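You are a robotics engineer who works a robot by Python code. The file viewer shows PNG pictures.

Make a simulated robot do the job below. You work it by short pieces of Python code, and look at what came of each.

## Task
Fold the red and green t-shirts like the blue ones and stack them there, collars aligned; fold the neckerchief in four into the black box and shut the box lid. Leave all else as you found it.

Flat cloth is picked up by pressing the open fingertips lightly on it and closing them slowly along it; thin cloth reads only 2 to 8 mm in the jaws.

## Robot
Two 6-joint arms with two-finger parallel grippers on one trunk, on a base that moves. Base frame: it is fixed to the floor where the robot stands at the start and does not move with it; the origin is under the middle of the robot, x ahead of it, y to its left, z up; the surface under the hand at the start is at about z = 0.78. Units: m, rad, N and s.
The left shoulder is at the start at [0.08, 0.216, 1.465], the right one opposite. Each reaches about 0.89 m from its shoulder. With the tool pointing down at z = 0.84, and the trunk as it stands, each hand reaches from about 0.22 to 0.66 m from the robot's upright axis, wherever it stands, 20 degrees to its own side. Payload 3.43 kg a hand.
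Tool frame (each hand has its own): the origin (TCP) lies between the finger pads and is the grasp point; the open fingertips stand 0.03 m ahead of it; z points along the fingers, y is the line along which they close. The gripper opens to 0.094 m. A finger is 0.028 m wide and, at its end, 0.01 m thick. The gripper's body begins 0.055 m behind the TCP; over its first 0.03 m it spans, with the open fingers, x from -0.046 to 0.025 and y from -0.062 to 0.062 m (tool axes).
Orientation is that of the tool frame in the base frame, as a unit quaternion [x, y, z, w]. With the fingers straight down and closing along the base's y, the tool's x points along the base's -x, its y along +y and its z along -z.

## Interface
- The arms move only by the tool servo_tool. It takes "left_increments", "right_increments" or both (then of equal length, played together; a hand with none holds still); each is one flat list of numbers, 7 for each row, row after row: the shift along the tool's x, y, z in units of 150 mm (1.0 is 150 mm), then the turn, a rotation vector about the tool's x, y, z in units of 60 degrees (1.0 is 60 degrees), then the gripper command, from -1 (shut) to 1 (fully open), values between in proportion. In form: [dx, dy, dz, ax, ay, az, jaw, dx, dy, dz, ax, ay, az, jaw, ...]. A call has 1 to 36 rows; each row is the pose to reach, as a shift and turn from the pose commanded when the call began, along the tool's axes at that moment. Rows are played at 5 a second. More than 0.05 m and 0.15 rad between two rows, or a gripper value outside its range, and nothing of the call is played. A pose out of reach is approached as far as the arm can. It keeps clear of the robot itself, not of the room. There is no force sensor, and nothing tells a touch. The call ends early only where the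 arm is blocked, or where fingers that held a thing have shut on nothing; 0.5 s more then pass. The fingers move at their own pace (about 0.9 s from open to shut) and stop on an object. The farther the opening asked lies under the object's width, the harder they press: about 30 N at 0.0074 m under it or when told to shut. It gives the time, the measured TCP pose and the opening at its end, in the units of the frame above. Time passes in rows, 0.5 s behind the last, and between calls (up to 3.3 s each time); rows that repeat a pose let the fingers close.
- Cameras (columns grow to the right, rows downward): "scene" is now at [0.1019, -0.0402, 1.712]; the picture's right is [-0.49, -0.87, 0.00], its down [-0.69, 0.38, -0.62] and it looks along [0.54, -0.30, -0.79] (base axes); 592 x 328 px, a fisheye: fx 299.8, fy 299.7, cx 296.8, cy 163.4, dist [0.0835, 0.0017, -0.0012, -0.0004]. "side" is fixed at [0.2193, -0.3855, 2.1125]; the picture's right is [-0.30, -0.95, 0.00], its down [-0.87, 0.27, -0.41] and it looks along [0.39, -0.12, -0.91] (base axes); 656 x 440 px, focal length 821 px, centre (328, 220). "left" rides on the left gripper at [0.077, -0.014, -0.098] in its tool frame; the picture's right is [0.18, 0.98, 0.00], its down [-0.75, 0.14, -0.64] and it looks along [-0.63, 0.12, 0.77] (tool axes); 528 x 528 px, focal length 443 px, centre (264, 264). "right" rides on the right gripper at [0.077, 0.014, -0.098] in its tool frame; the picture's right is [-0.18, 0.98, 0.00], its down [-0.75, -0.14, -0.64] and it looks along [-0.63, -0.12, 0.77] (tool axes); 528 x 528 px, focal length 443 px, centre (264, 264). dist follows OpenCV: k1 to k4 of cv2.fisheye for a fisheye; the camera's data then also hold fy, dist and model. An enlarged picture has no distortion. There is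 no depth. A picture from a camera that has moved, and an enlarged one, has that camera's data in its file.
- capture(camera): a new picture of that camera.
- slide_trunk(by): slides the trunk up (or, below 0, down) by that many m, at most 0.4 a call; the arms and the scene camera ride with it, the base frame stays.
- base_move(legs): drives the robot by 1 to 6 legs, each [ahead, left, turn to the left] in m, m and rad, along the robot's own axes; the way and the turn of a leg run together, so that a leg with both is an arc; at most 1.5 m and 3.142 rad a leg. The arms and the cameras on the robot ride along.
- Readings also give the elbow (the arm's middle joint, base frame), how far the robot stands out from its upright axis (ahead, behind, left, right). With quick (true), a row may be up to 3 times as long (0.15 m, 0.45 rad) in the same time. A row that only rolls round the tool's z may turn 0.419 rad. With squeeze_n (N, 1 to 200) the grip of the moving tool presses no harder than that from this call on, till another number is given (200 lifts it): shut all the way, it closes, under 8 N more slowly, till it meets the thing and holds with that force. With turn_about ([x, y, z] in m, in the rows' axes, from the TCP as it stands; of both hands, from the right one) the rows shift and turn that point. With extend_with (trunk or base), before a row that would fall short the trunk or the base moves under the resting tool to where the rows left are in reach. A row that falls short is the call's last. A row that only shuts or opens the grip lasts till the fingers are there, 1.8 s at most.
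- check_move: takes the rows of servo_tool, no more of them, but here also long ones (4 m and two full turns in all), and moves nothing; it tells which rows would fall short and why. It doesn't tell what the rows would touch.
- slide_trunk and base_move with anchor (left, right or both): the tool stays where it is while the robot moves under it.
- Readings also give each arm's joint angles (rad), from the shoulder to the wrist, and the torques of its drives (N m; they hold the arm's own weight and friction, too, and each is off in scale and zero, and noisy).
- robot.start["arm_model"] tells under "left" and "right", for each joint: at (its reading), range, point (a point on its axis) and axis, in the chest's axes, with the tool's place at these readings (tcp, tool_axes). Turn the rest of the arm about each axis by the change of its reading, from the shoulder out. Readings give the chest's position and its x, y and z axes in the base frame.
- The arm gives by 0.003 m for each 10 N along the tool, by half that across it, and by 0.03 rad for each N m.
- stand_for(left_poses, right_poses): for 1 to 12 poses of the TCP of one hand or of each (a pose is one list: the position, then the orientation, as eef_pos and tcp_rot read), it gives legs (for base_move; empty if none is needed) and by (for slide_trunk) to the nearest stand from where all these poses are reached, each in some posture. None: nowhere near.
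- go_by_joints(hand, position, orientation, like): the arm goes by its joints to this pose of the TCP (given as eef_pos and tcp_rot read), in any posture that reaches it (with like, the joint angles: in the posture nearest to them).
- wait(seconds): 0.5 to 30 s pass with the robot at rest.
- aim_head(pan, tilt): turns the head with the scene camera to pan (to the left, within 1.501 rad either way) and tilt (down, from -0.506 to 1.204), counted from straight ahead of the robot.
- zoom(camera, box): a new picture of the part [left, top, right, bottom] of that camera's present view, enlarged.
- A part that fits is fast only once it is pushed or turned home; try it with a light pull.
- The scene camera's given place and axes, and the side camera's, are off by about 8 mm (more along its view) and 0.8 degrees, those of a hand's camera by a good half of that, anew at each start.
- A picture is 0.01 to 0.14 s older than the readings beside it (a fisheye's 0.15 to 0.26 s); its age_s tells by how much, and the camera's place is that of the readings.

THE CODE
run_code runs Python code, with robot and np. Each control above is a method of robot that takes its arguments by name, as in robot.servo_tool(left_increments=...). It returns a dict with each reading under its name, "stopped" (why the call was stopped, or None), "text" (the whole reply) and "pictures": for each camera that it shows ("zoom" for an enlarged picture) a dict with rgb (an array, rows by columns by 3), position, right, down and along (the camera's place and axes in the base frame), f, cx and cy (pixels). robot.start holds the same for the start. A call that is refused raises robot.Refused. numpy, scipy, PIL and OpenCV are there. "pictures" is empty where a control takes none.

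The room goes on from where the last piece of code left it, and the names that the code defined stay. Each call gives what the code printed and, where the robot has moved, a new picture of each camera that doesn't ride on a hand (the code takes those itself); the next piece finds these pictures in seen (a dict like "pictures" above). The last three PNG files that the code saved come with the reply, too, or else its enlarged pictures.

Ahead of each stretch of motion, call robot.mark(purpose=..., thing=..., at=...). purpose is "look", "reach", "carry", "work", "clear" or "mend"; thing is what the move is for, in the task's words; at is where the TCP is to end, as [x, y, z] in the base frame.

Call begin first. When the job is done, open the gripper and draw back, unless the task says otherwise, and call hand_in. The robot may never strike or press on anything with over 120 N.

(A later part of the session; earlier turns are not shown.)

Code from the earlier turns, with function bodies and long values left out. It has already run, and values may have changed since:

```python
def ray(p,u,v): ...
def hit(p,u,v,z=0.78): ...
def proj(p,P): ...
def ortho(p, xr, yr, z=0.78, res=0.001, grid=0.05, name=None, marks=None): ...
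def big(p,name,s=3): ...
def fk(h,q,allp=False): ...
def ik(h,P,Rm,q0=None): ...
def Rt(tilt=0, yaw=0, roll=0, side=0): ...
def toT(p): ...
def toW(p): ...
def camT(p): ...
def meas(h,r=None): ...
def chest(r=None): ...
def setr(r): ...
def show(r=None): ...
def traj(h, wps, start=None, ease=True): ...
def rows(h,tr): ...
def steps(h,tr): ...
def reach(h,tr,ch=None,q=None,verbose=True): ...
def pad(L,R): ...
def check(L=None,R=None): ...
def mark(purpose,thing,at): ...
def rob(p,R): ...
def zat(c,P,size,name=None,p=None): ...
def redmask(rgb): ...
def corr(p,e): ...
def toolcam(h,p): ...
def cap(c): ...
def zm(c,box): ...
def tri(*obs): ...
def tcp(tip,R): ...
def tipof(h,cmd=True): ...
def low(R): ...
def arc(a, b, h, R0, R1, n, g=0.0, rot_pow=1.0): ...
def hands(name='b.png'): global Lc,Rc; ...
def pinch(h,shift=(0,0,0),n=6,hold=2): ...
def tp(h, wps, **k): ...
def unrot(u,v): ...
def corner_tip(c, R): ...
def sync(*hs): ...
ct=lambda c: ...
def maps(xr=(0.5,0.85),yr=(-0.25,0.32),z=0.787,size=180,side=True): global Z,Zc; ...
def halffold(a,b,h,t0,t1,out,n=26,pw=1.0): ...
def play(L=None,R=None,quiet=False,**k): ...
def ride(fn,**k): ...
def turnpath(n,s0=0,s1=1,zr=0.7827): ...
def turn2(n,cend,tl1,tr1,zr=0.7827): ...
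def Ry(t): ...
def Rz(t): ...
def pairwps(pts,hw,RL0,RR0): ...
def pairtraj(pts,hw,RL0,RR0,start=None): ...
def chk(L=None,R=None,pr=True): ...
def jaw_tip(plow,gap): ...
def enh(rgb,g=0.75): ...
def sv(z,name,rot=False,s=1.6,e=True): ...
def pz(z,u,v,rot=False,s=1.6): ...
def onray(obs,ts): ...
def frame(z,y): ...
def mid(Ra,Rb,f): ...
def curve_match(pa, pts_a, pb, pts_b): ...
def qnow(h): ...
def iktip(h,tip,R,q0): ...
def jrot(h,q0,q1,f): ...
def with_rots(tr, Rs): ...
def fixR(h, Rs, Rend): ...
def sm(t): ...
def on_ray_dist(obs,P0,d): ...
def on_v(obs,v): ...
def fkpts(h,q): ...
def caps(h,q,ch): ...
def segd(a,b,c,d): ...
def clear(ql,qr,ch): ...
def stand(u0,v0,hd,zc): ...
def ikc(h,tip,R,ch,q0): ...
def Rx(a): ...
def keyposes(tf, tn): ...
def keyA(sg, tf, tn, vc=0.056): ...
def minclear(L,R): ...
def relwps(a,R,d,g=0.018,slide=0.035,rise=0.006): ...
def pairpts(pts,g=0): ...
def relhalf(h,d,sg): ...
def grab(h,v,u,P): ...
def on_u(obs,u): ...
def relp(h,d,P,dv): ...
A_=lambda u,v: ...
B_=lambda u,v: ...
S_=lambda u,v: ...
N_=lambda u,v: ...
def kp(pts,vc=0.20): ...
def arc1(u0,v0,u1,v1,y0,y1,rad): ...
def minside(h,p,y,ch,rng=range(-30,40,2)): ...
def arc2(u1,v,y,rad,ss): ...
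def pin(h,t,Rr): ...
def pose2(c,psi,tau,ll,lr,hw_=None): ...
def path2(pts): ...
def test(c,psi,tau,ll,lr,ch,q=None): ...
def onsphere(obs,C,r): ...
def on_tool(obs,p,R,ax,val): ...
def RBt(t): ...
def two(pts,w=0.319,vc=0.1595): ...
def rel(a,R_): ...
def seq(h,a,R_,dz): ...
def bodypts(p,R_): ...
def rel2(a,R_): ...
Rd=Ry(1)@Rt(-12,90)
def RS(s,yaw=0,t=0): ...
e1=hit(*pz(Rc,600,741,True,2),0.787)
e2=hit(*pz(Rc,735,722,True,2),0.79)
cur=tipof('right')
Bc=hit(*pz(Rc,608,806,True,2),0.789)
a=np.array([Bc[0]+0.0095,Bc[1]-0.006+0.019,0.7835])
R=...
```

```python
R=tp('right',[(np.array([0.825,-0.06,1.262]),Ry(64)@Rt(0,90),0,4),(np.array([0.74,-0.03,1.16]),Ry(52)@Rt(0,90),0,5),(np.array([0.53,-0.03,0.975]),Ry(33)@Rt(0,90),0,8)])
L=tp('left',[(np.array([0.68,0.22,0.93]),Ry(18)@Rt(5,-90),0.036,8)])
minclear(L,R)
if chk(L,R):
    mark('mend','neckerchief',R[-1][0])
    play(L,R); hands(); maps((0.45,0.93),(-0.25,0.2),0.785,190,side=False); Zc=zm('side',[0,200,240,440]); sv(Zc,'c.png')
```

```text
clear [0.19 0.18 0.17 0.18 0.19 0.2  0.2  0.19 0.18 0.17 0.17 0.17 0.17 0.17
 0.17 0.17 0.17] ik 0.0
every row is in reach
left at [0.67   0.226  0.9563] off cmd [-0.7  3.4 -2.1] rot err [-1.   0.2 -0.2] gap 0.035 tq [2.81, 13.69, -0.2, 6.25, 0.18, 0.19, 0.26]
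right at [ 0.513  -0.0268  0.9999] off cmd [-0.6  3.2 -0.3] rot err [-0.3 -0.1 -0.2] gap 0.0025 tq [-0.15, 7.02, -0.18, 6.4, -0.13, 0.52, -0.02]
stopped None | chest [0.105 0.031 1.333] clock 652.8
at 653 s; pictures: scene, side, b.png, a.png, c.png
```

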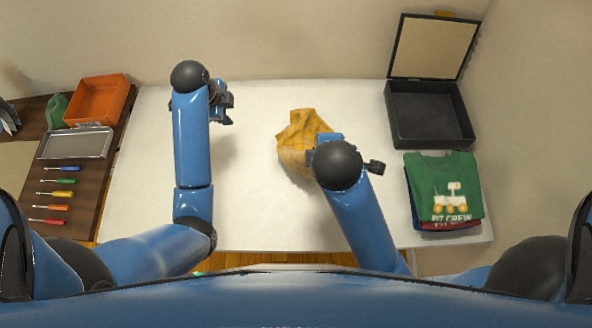

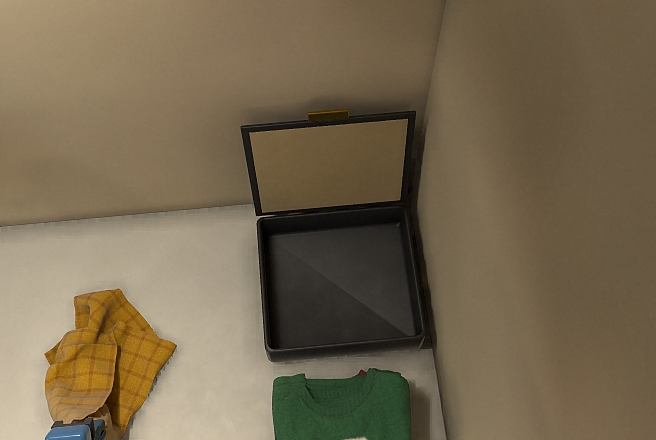

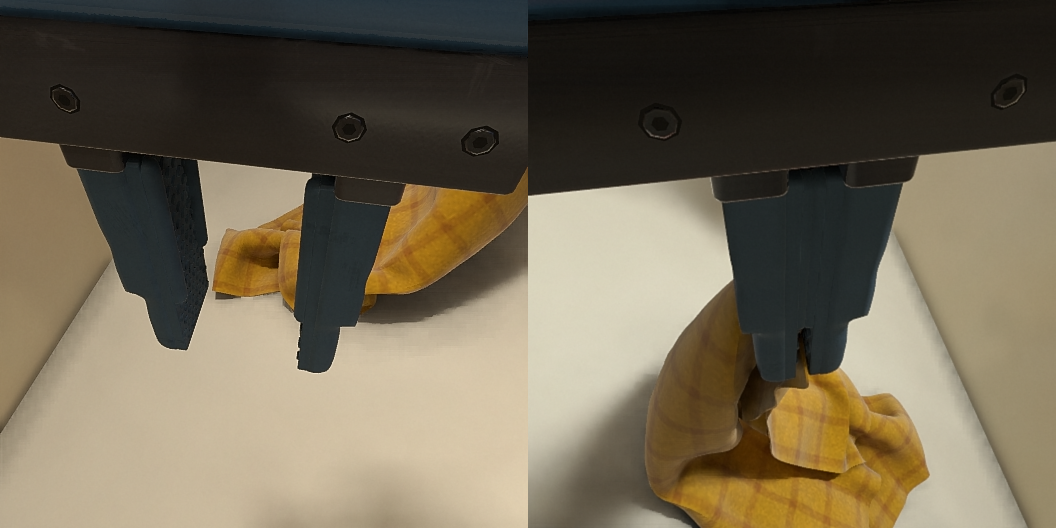

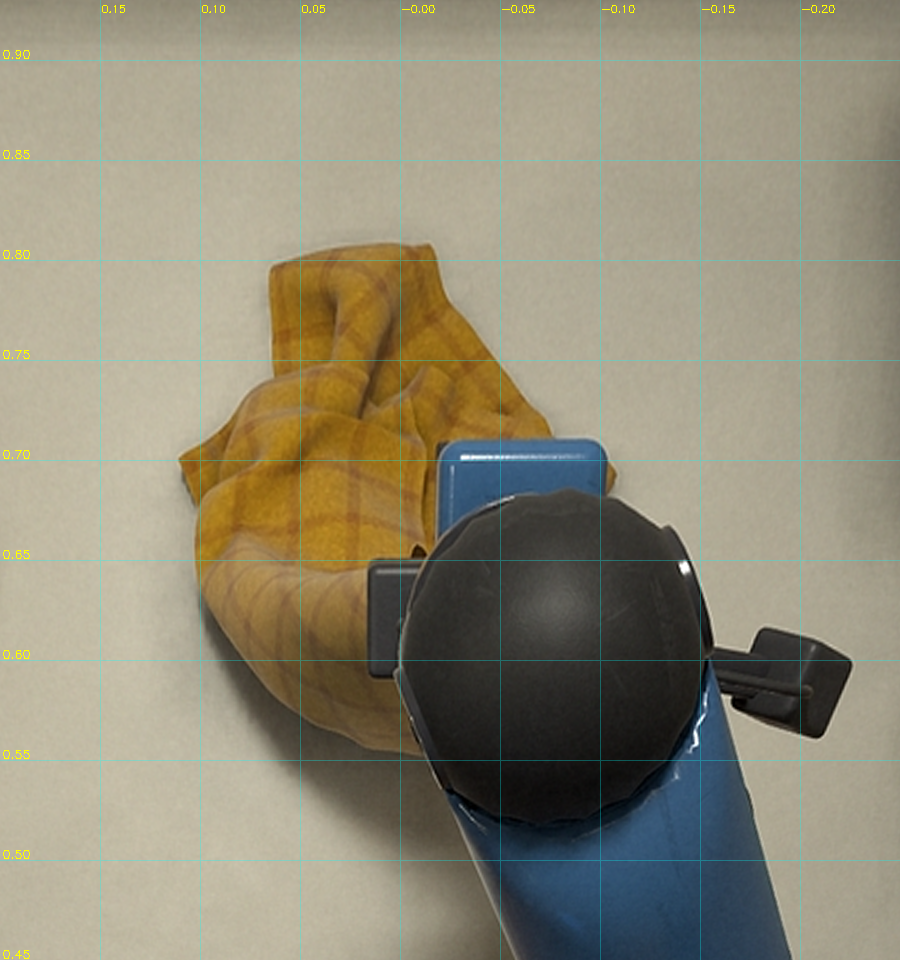

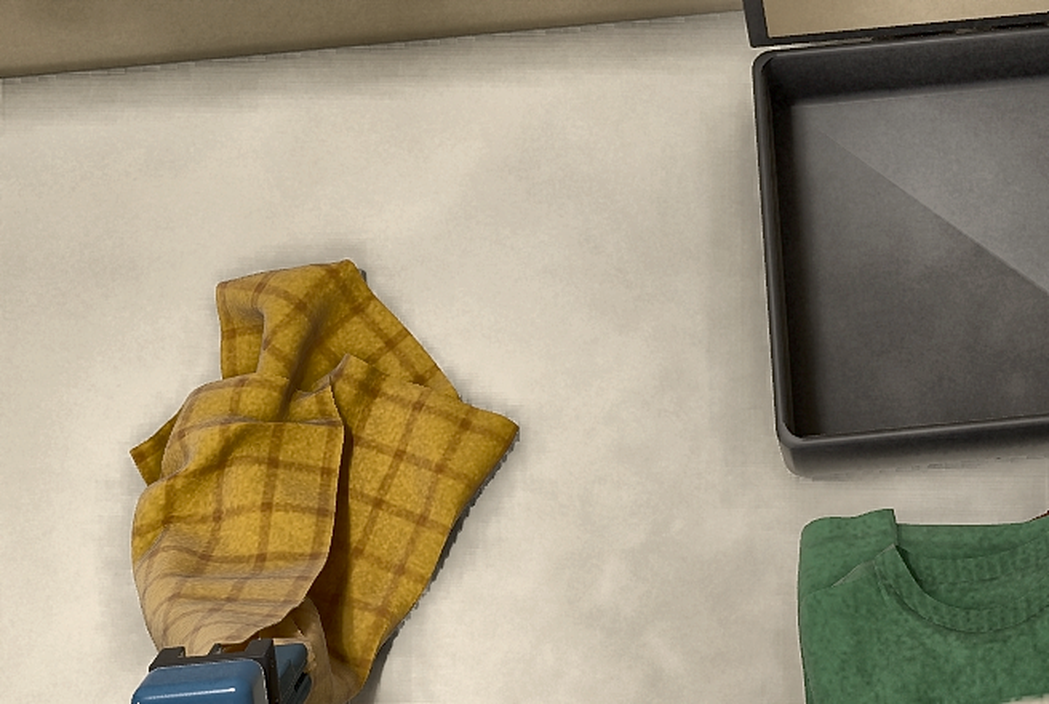

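```python
Zc=zm('side',[35,280,185,430]); sv(Zc,'a.png')
zr=zm('right',[110,10,330,230]); sv(zr,'b.png',True,1.8)
zs=zat('scene',[0.71,0.01,0.79],60); sv(zs,'c.png')
```

```text
at 653 s; pictures: a.png, b.png, c.png
```

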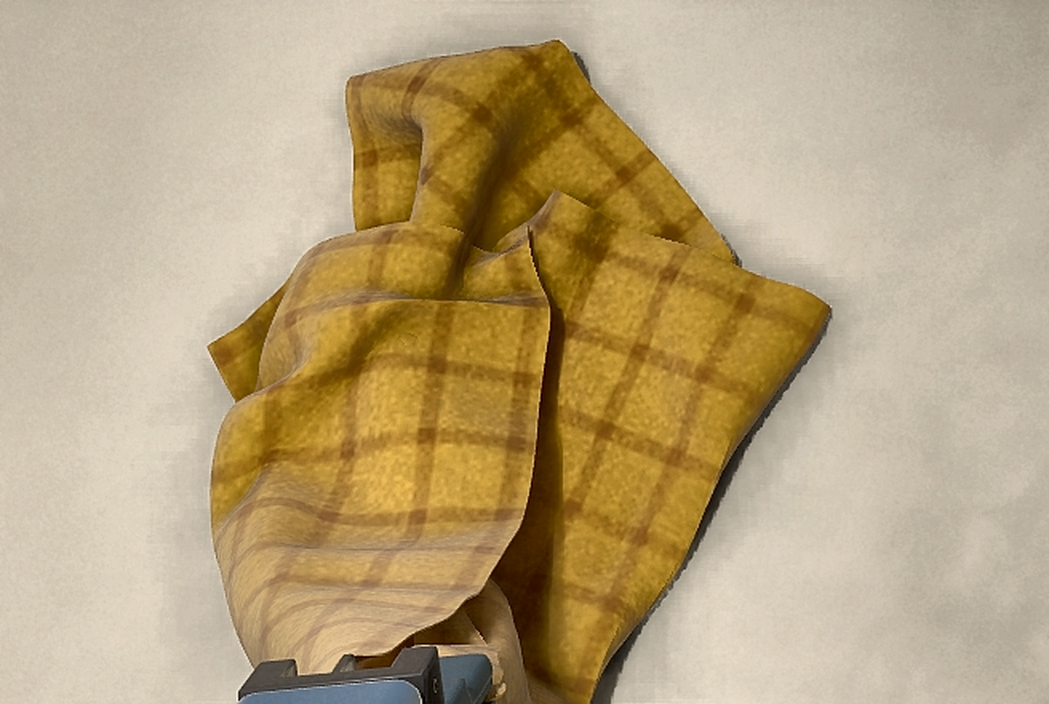

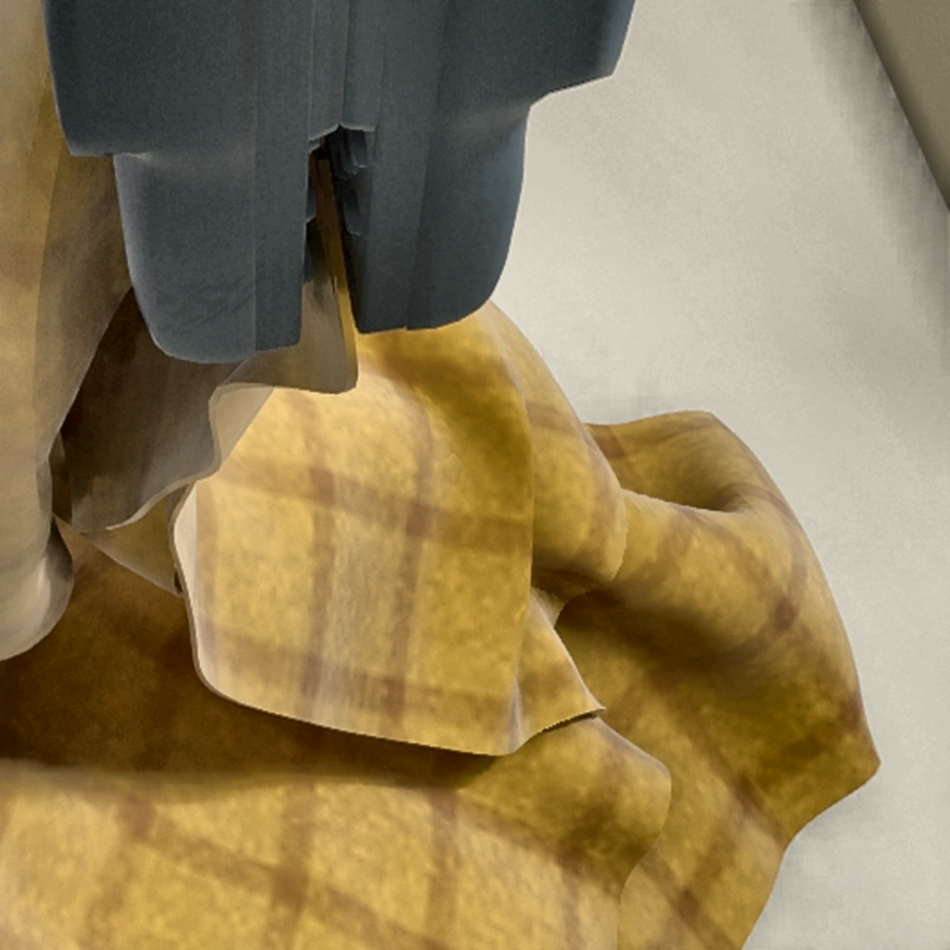

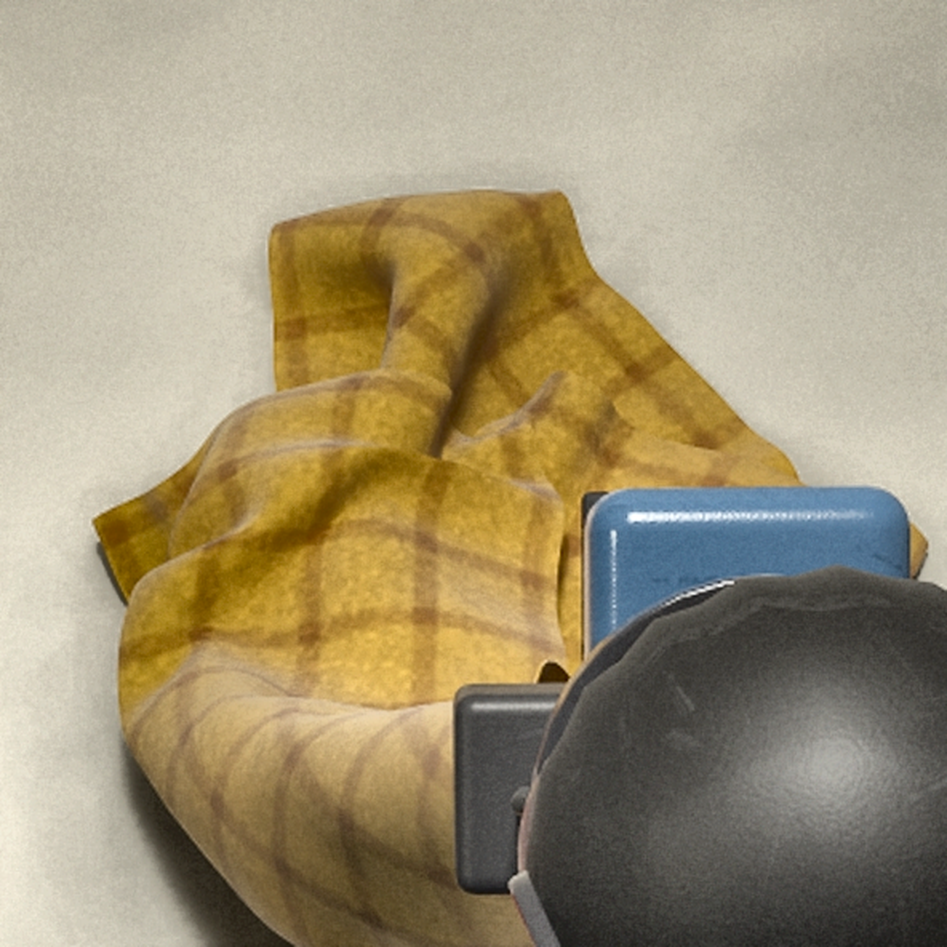

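```python
print('A',tri(pz(Zc,531,228),pz(zr,603,711,True,1.8)))
print('e1',tri(pz(Zc,550,305),pz(zr,512,755,True,1.8)))
print('s1',tri(pz(Zc,525,385),pz(zr,392,695,True,1.8)))
print('s2',tri(pz(Zc,518,443),pz(zr,315,675,True,1.8)))
print('in1',tri(pz(Zc,437,367),pz(zr,420,515,True,1.8)))
print('C',tri(pz(Zc,558,192),pz(zr,667,775,True,1.8)))
print('under',tri(pz(Zc,637,350),pz(zr,292,875,True,1.8)),tri(pz(Zc,560,325),pz(zr,445,795,True,1.8)))
zr3=zm('right',[165,40,255,130]); sv(zr3,'b.png',True,1.8)
```

```text
A (array([ 0.729 , -0.0038,  0.7909]), [0.1, 0.1])
e1 (array([ 0.6983, -0.0128,  0.7965]), [0.4, 0.4])
s1 (array([ 0.6683, -0.0056,  0.8035]), [0.2, 0.2])
s2 (array([ 0.6454, -0.006 ,  0.8134]), [0.2, 0.2])
in1 (array([0.6745, 0.022 , 0.8141]), [0.1, 0.1])
C (array([ 0.7417, -0.0143,  0.7905]), [1.0, 1.0])
under (array([ 0.702 , -0.0187,  0.7183]), [7.0, 7.0]) (array([ 0.6961, -0.0131,  0.7787]), [1.3, 1.3])
at 653 s; pictures: b.png
```

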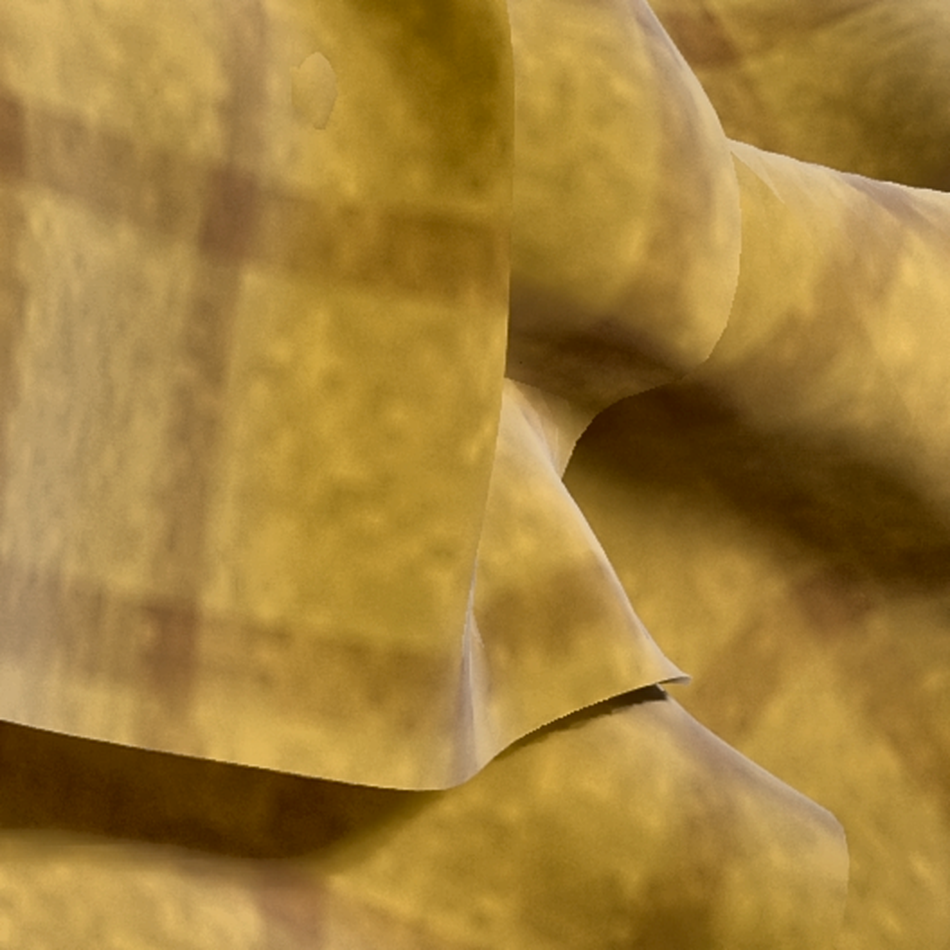

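```python
sync()
ch=chest(); qr=qnow('right')
for t in (0,5,10):
    RA=RS(3,-180,t); ql,e=ikc('left',np.array([0.716,0.002,0.788]),RA,ch,np.array([-0.45,0.6,0,1.0,0,-1.5,-2.6]))
    A_=caps('left',ql,ch);B_=caps('right',qr,ch)
    print(t,np.round(ql,2),round(e,4),sorted([(round(float(segd(a,b,c,d)-r-s),3),i,j) for i,(a,b,r) in enumerate(A_) for j,(c,d,s) in enumerate(B_)])[:3])
    for v in (-0.07,-0.10):
        q2,e2=ikc('right',np.array([0.53,v,0.96]),Ry(30)@Rt(0,90),ch,qr); print('   ',v,round(clear(ql,q2,ch),3))
```

```text
0 [-0.45  0.77  0.    0.67 -0.05 -1.47 -2.69] 0.0 [(0.019, 1, 3), (0.024, 1, 2), (0.039, 0, 2)]
    -0.07 0.055
    -0.1 0.082
5 [-0.46  0.68  0.    0.84 -0.09 -1.47 -2.67] 0.0 [(0.016, 1, 3), (0.022, 1, 2), (0.037, 1, 4)]
    -0.07 0.05
    -0.1 0.077
10 [-0.48  0.6   0.    0.97 -0.13 -1.44 -2.66] 0.0 [(0.016, 1, 3), (0.021, 1, 2), (0.026, 1, 4)]
    -0.07 0.046
    -0.1 0.072
at 653 s; pictures: none, as the robot has not moved
```

```python
RA=RS(3,-180,2)
L=tp('left',[(np.array([0.715,0.09,0.885]),Ry(10)@Rt(2,-140),0.036,6),(np.array([0.716,0.002,0.835]),RA,0.036,6)])
R=tp('right',[(np.array([0.533,-0.06,0.965]),Ry(31)@Rt(0,90),0,7)])
minclear(L,R)
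if chk(L,R):
    mark('mend','neckerchief',tcp([0.716,0.002,0.788],RA))
    play(L,R); hands(); sv(Lc,'c.png',True,2.0); zr3=zm('right',[140,30,290,180]); sv(zr3,'a.png',True,1.8)
```

```text
clear [0.17 0.16 0.15 0.13 0.12 0.11 0.1  0.08 0.07 0.05 0.05 0.04] ik 0.0
every row is in reach
left at [ 0.715  -0.0015  0.869 ] off cmd [ 0.1 -1.9  4.1] rot err [-0.7 -0.2  0.1] gap 0.035 tq [3.14, 21.42, 0.02, 6.78, 0.07, -0.1, 0.24]
right at [ 0.5179 -0.0603  0.9908] off cmd [ 0.3 -0.3  0.1] rot err [-0.4 -0.4 -0.1] gap 0.0025 tq [-0.53, 6.4, -0.14, 6.76, -0.14, 0.58, 0.0]
stopped None | chest [0.105 0.031 1.333] clock 657.2
at 657 s; pictures: scene, side, b.png, c.png, a.png
```

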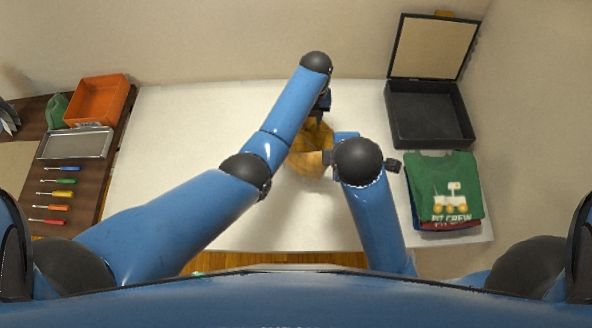

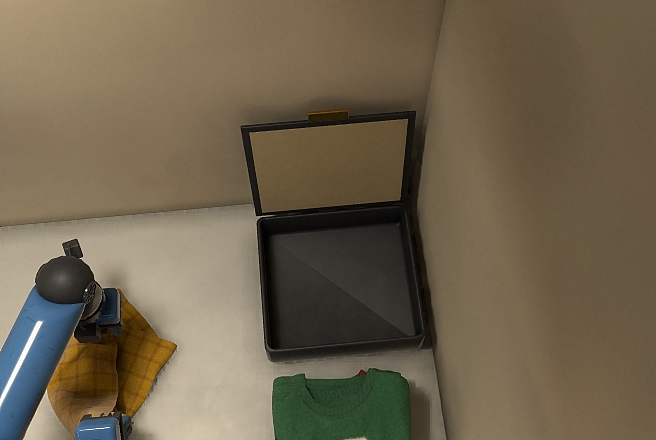

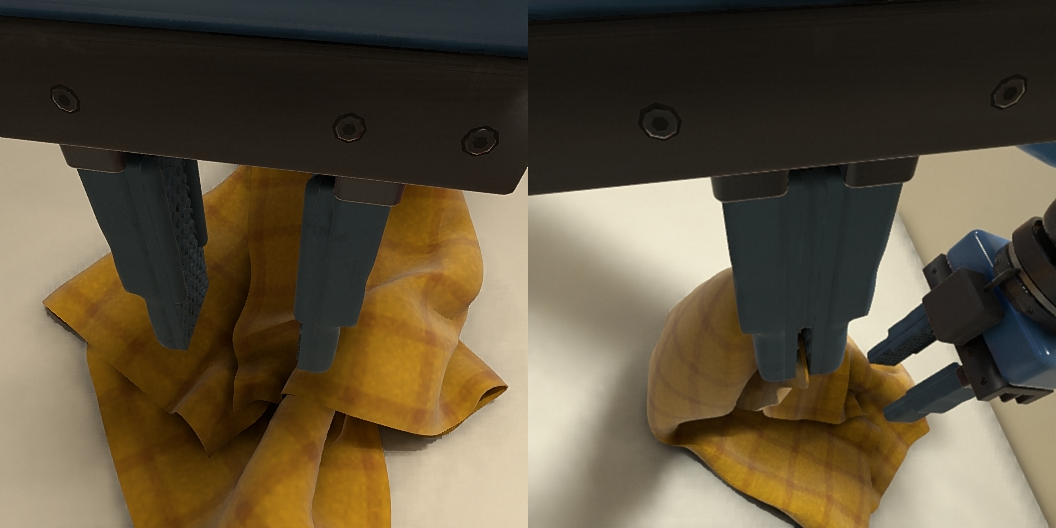

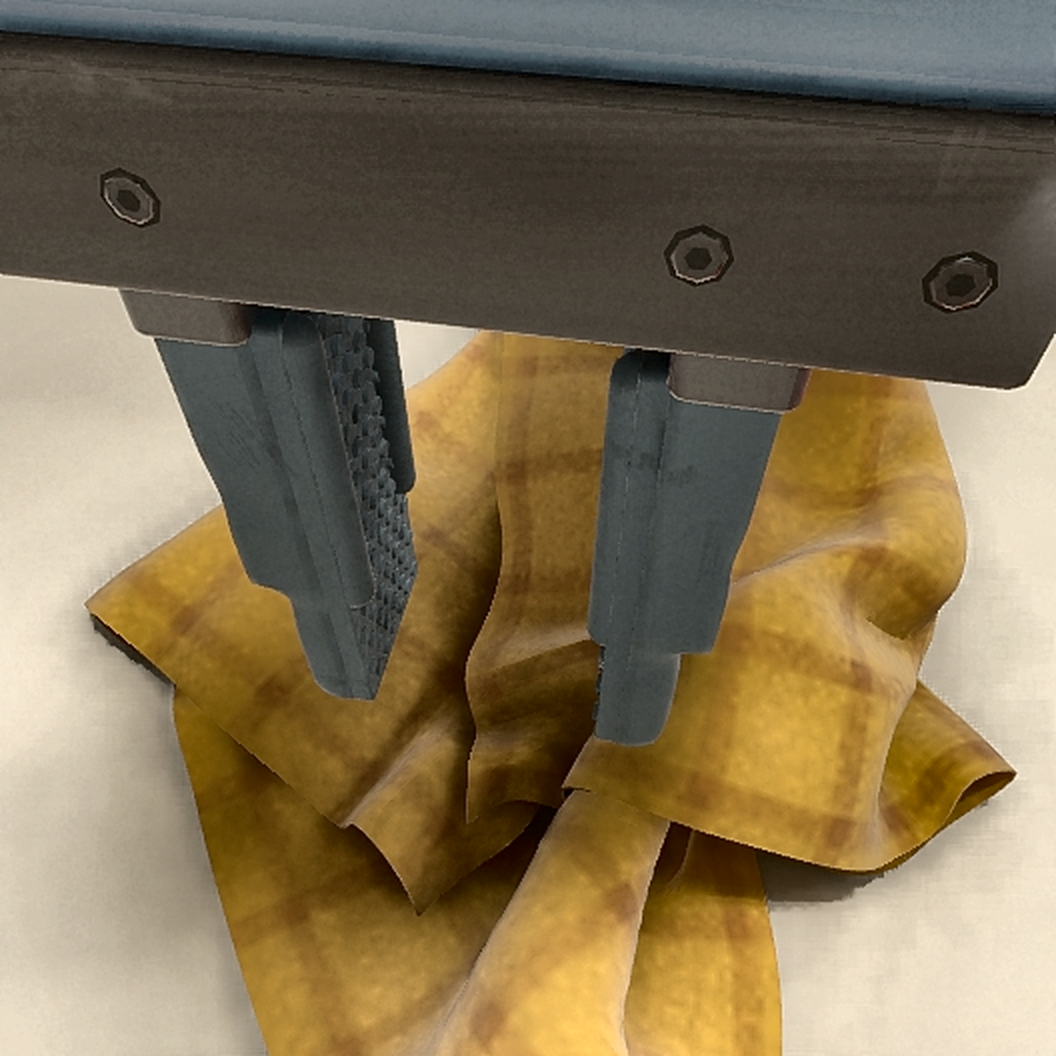

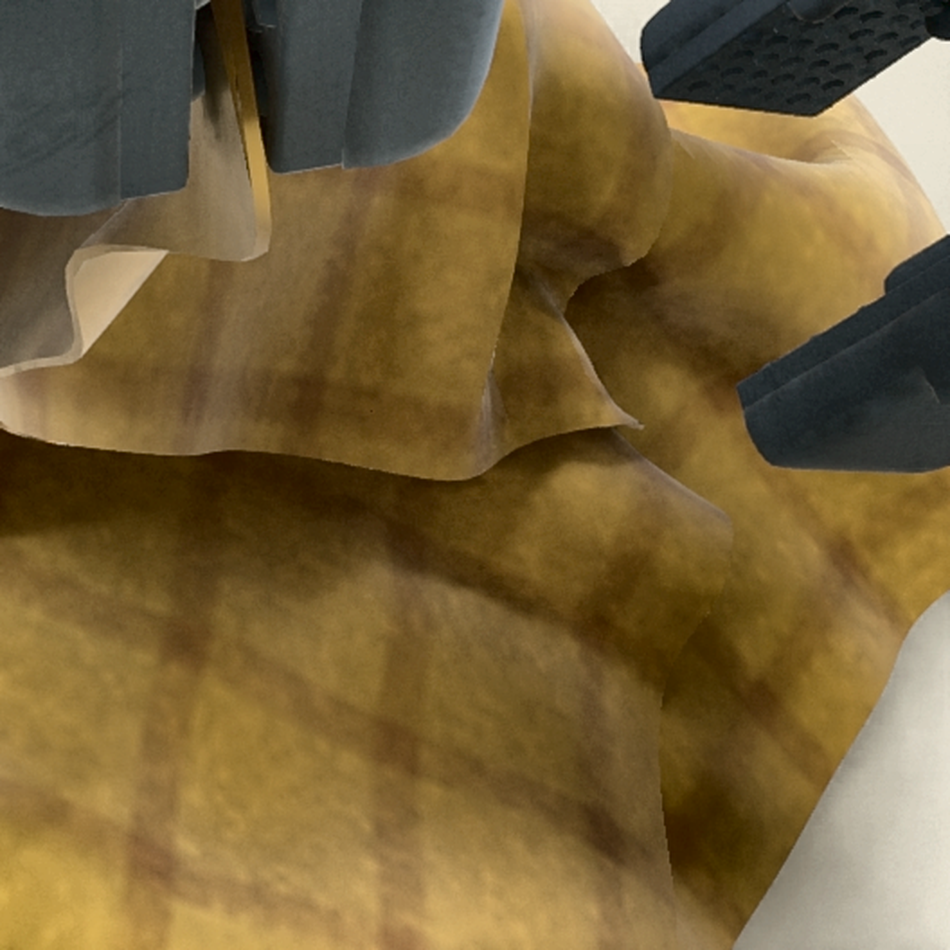

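```python
A_=tri(pz(Lc,468,822,True,2),pz(zr3,642,427,True,1.8)); print('A',A_)
print('e1',tri(pz(Lc,467,675,True,2),pz(zr3,465,479,True,1.8)))
print('C',tri(pz(Lc,418,914,True,2),pz(zr3,730,525,True,1.8)))
print('pleat',tri(pz(Lc,566,789,True,2),pz(zr3,640,260,True,1.8)))
print('under',tri(pz(Lc,350,822,True,2),pz(zr3,663,700,True,1.8)))
```

```text
A (array([ 0.7299, -0.0031,  0.7912]), [0.3, 0.3])
e1 (array([ 0.6968, -0.0112,  0.7909]), [0.5, 0.5])
C (array([ 0.7482, -0.0113,  0.7833]), [2.1, 2.1])
pleat (array([0.7247, 0.0149, 0.8049]), [1.1, 1.1])
under (array([ 0.7314, -0.0323,  0.7778]), [2.8, 2.8])
at 657 s; pictures: none, as the robot has not moved
```

```python
sync()
def RAl(s): return Rz(12)@RS(s,-180,2)
a=np.array([0.718,0.003,0.787])
L=tp('left',[(a+[0,0,0.016],RAl(7),0.033,3),(a,RAl(7),0.033,3),(a,RAl(7),0.033,1),(a+[0,0,-0.0015],RAl(7),0.0,7),(a+[0,0,-0.0015],RAl(7),0,2),(a+[0,0.012,0.05],RAl(3),0,5)])
minclear(L,None)
if chk(L):
    play(L); hands(); sv(Lc,'c.png',True,2.0)
```

```text
clear [0.04 0.04 0.03 0.03 0.03 0.03 0.03 0.03 0.03 0.03 0.03 0.03 0.03 0.03
 0.03 0.03 0.04 0.04 0.05 0.05 0.05] ik 0.0
every row is in reach
left at [0.7174 0.0135 0.8664] off cmd [ 0.1  0.3 -0.5] rot err [-0.6 -0.1 -0.2] gap 0.0018 tq [1.93, 21.75, -0.48, 6.06, -0.01, -0.25, 0.29]
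right at [ 0.5182 -0.0604  0.9907] off cmd [ 0.3 -0.  -0.1] rot err [-0.3  0.1 -0.1] gap 0.0025 tq [-0.64, 6.33, -0.15, 6.78, -0.18, 0.57, -0.01]
stopped None | chest [0.105 0.031 1.333] clock 663.7
at 664 s; pictures: scene, side, b.png, c.png
```

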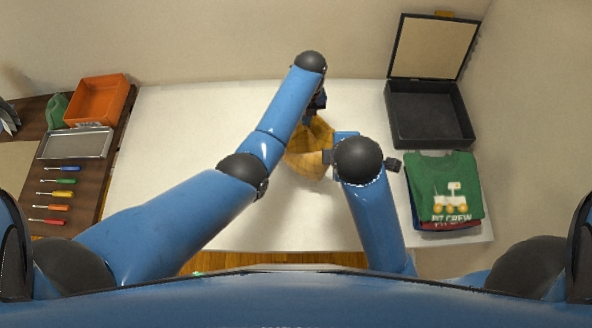

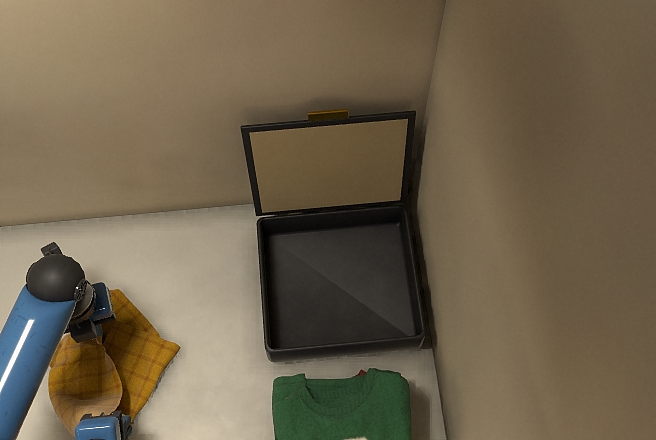

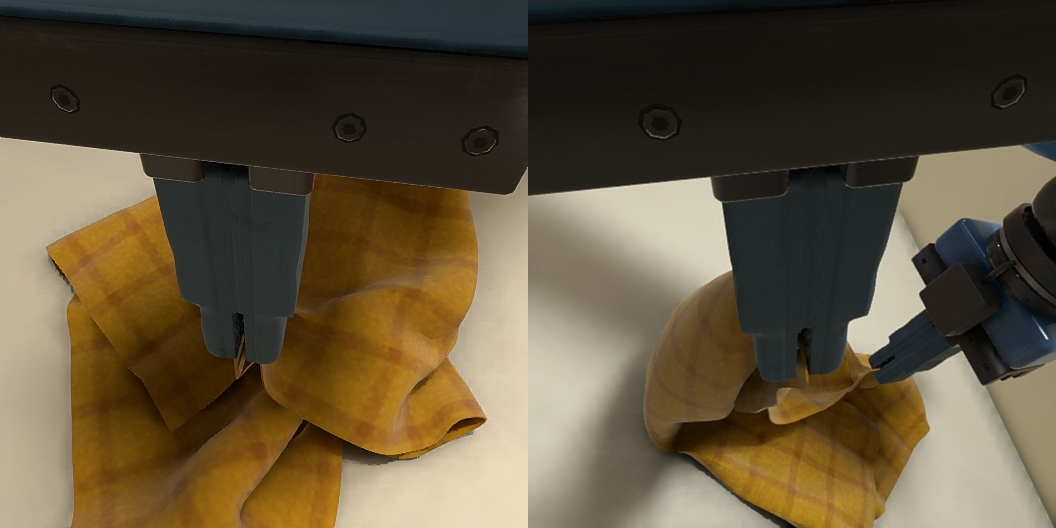

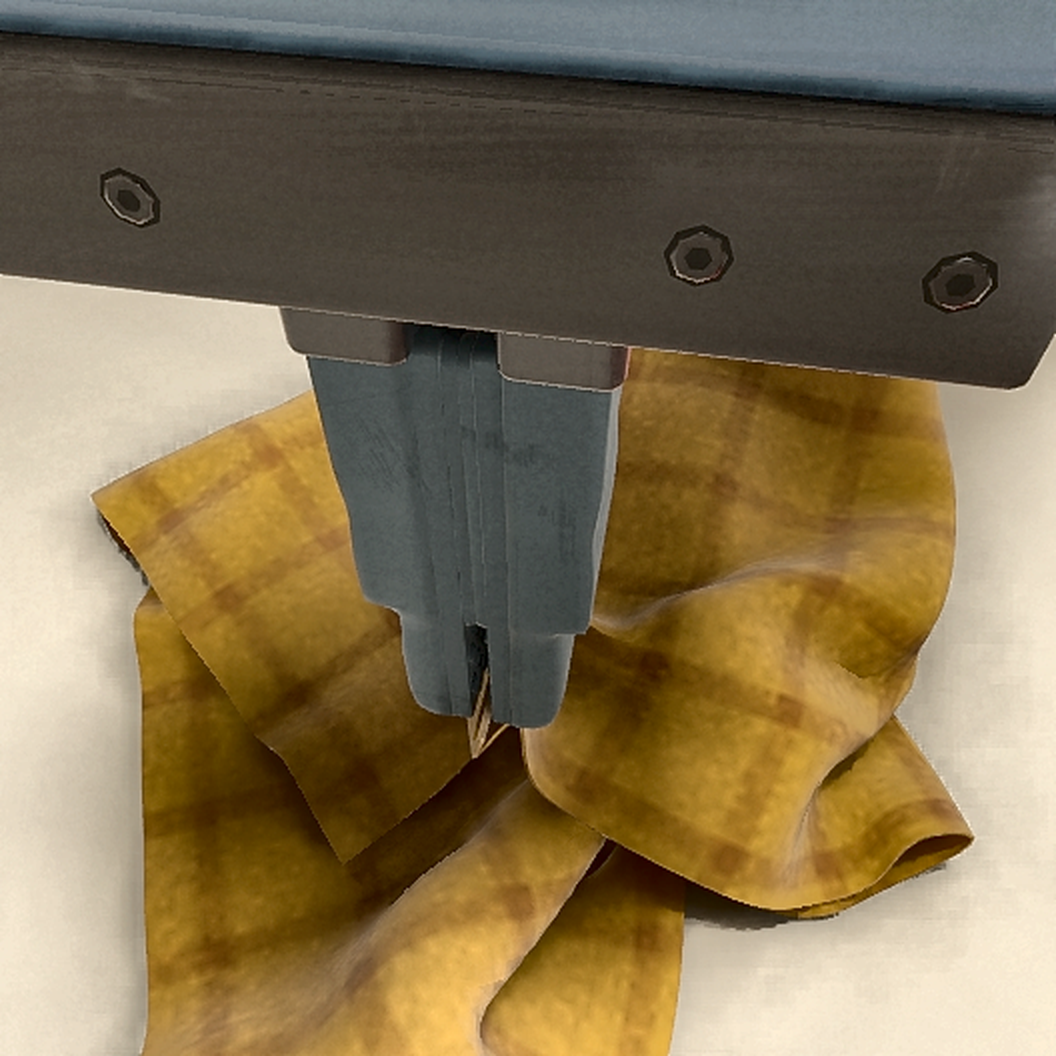

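```python
L=tp('left',[(np.array([0.72,0.13,0.925]),Ry(14)@Rt(0,-135),0,5),(np.array([0.725,0.26,1.04]),Ry(36)@Rt(0,-100),0,6),(np.array([0.73,0.325,1.17]),Ry(52)@Rt(0,-90),0,6)])
R=tp('right',[(np.array([0.60,-0.045,0.985]),Ry(31)@Rt(0,90),0,5),(np.array([0.70,-0.015,1.06]),Ry(38)@Rt(0,90),0,6),(np.array([0.73,-0.005,1.17]),Ry(52)@Rt(0,90),0,6)])
print([round(float(np.linalg.norm((a[0]+0.03*a[1][:,2])-(b[0]+0.03*b[1][:,2]))),3) for a,b in zip(L,R)]); minclear(L,R)
if chk(L,R):
    mark('mend','neckerchief',L[-1][0])
    play(L,R); hands(); z=zat('scene',[0.72,0.16,1.0],230); sv(z,'a.png'); Zc=zm('side',[0,220,160,380]); sv(Zc,'c.png')
```

```text
[0.233, 0.226, 0.219, 0.218, 0.221, 0.225, 0.232, 0.242, 0.253, 0.265, 0.277, 0.288, 0.3, 0.312, 0.321, 0.328, 0.33]
clear [0.05 0.06 0.07 0.09 0.1  0.11 0.12 0.14 0.15 0.16 0.17 0.18 0.2  0.21
 0.22 0.22 0.23] ik 0.0
every row is in reach
left at [0.707  0.33   1.1829] off cmd [ 0.6  5.  -5.6] rot err [-1.1  0.2  0.1] gap 0.0018 tq [3.4, 15.39, -0.16, 4.81, -0.3, 0.78, 0.14]
right at [ 0.7066 -0.0032  1.1882] off cmd [ 0.2  1.8 -0.3] rot err [-0.3  0.  -0.2] gap 0.0025 tq [0.59, 15.27, -0.11, 5.88, -0.5, 1.0, 0.04]
stopped None | chest [0.105 0.031 1.333] clock 667.8
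at 670 s; pictures: scene, side, b.png, a.png, c.png
```

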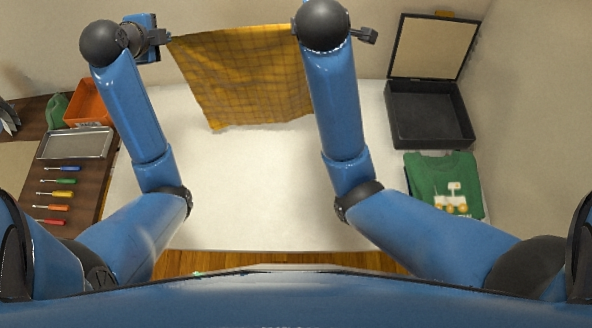

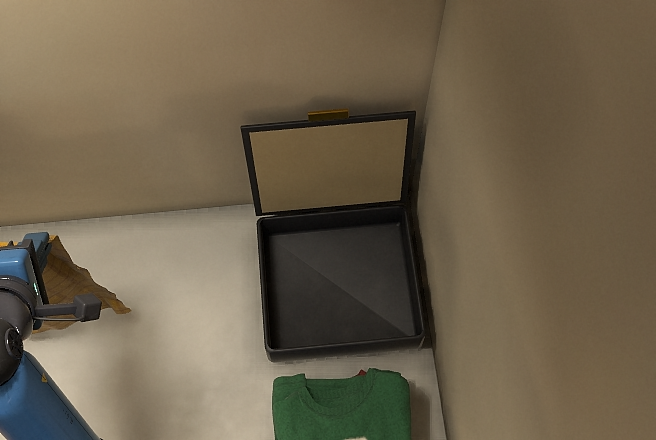

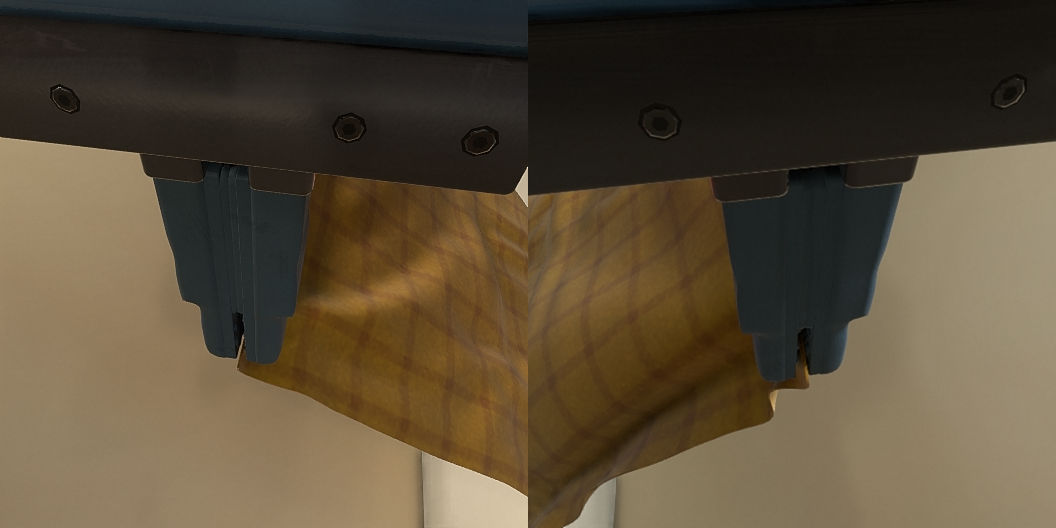

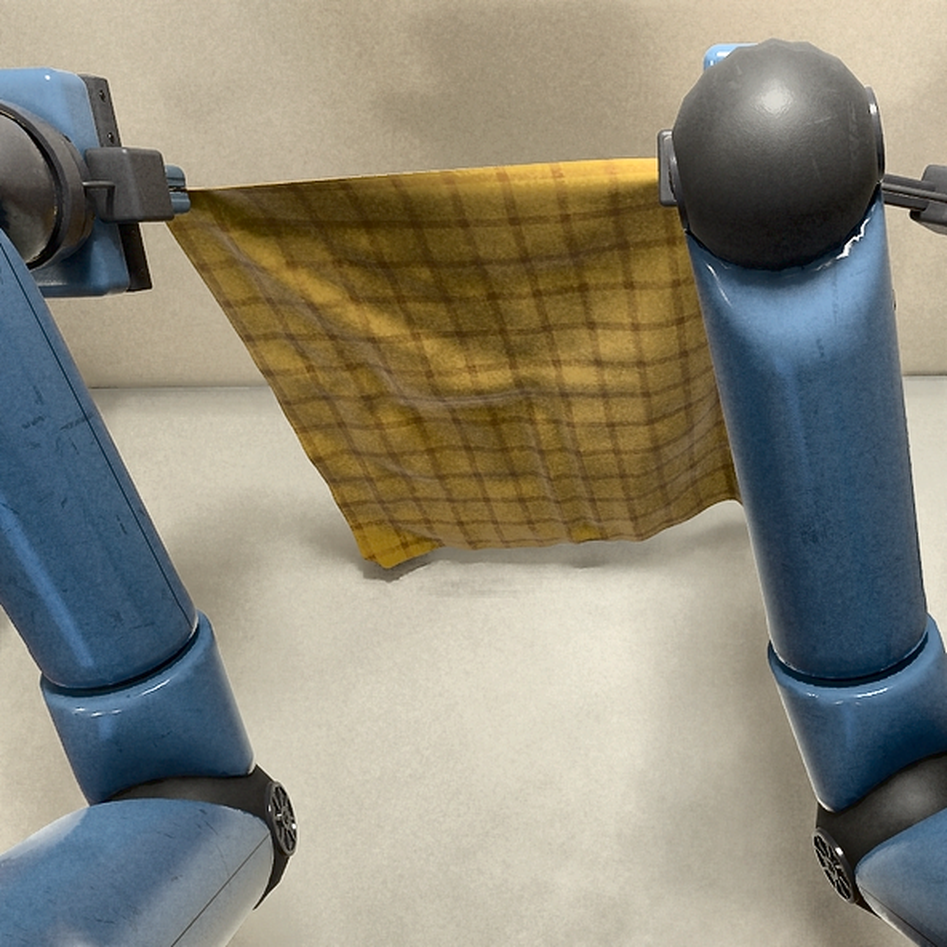

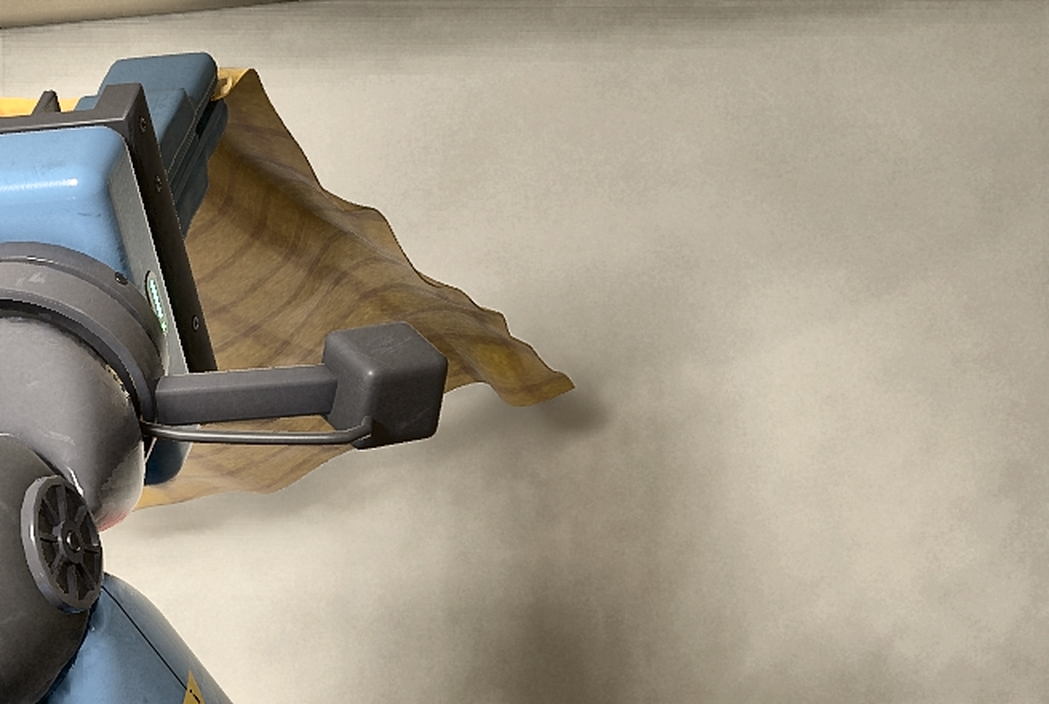

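```python
zl=zm('left',[240,120,340,220]); sv(zl,'a.png',True,1.8)
zr=zm('right',[220,90,340,210]); sv(zr,'b.png',True,1.8)
zb=zat('scene',[0.73,0.15,0.83],130); sv(zb,'c.png')
for a_,b_ in [(385,568),(440,547),(560,542),(640,541),(735,500)]:
    d=ray(*pz(z,a_,b_)); o=np.array(z['position']); print([(o+d*(uu-o[0])/d[0]).round(3) for uu in (0.71,0.73)])
d=ray(*pz(Zc,574,388)); o=np.array(Zc['position']); print([(o+d*(zz-o[2])/d[2]).round(3) for zz in (0.81,0.83,0.85)])
```

```text
[array([0.71 , 0.296, 0.804]), array([0.73 , 0.306, 0.773])]
[array([0.71 , 0.242, 0.835]), array([0.73 , 0.25 , 0.806])]
[array([0.71 , 0.141, 0.841]), array([0.73 , 0.146, 0.812])]
[array([0.71 , 0.075, 0.842]), array([0.73 , 0.077, 0.813])]
[array([ 0.71 , -0.001,  0.897]), array([ 0.73 , -0.002,  0.87 ])]
[array([ 0.755, -0.037,  0.81 ]), array([ 0.748, -0.041,  0.83 ]), array([ 0.741, -0.046,  0.85 ])]
at 671 s; pictures: a.png, b.png, c.png
```

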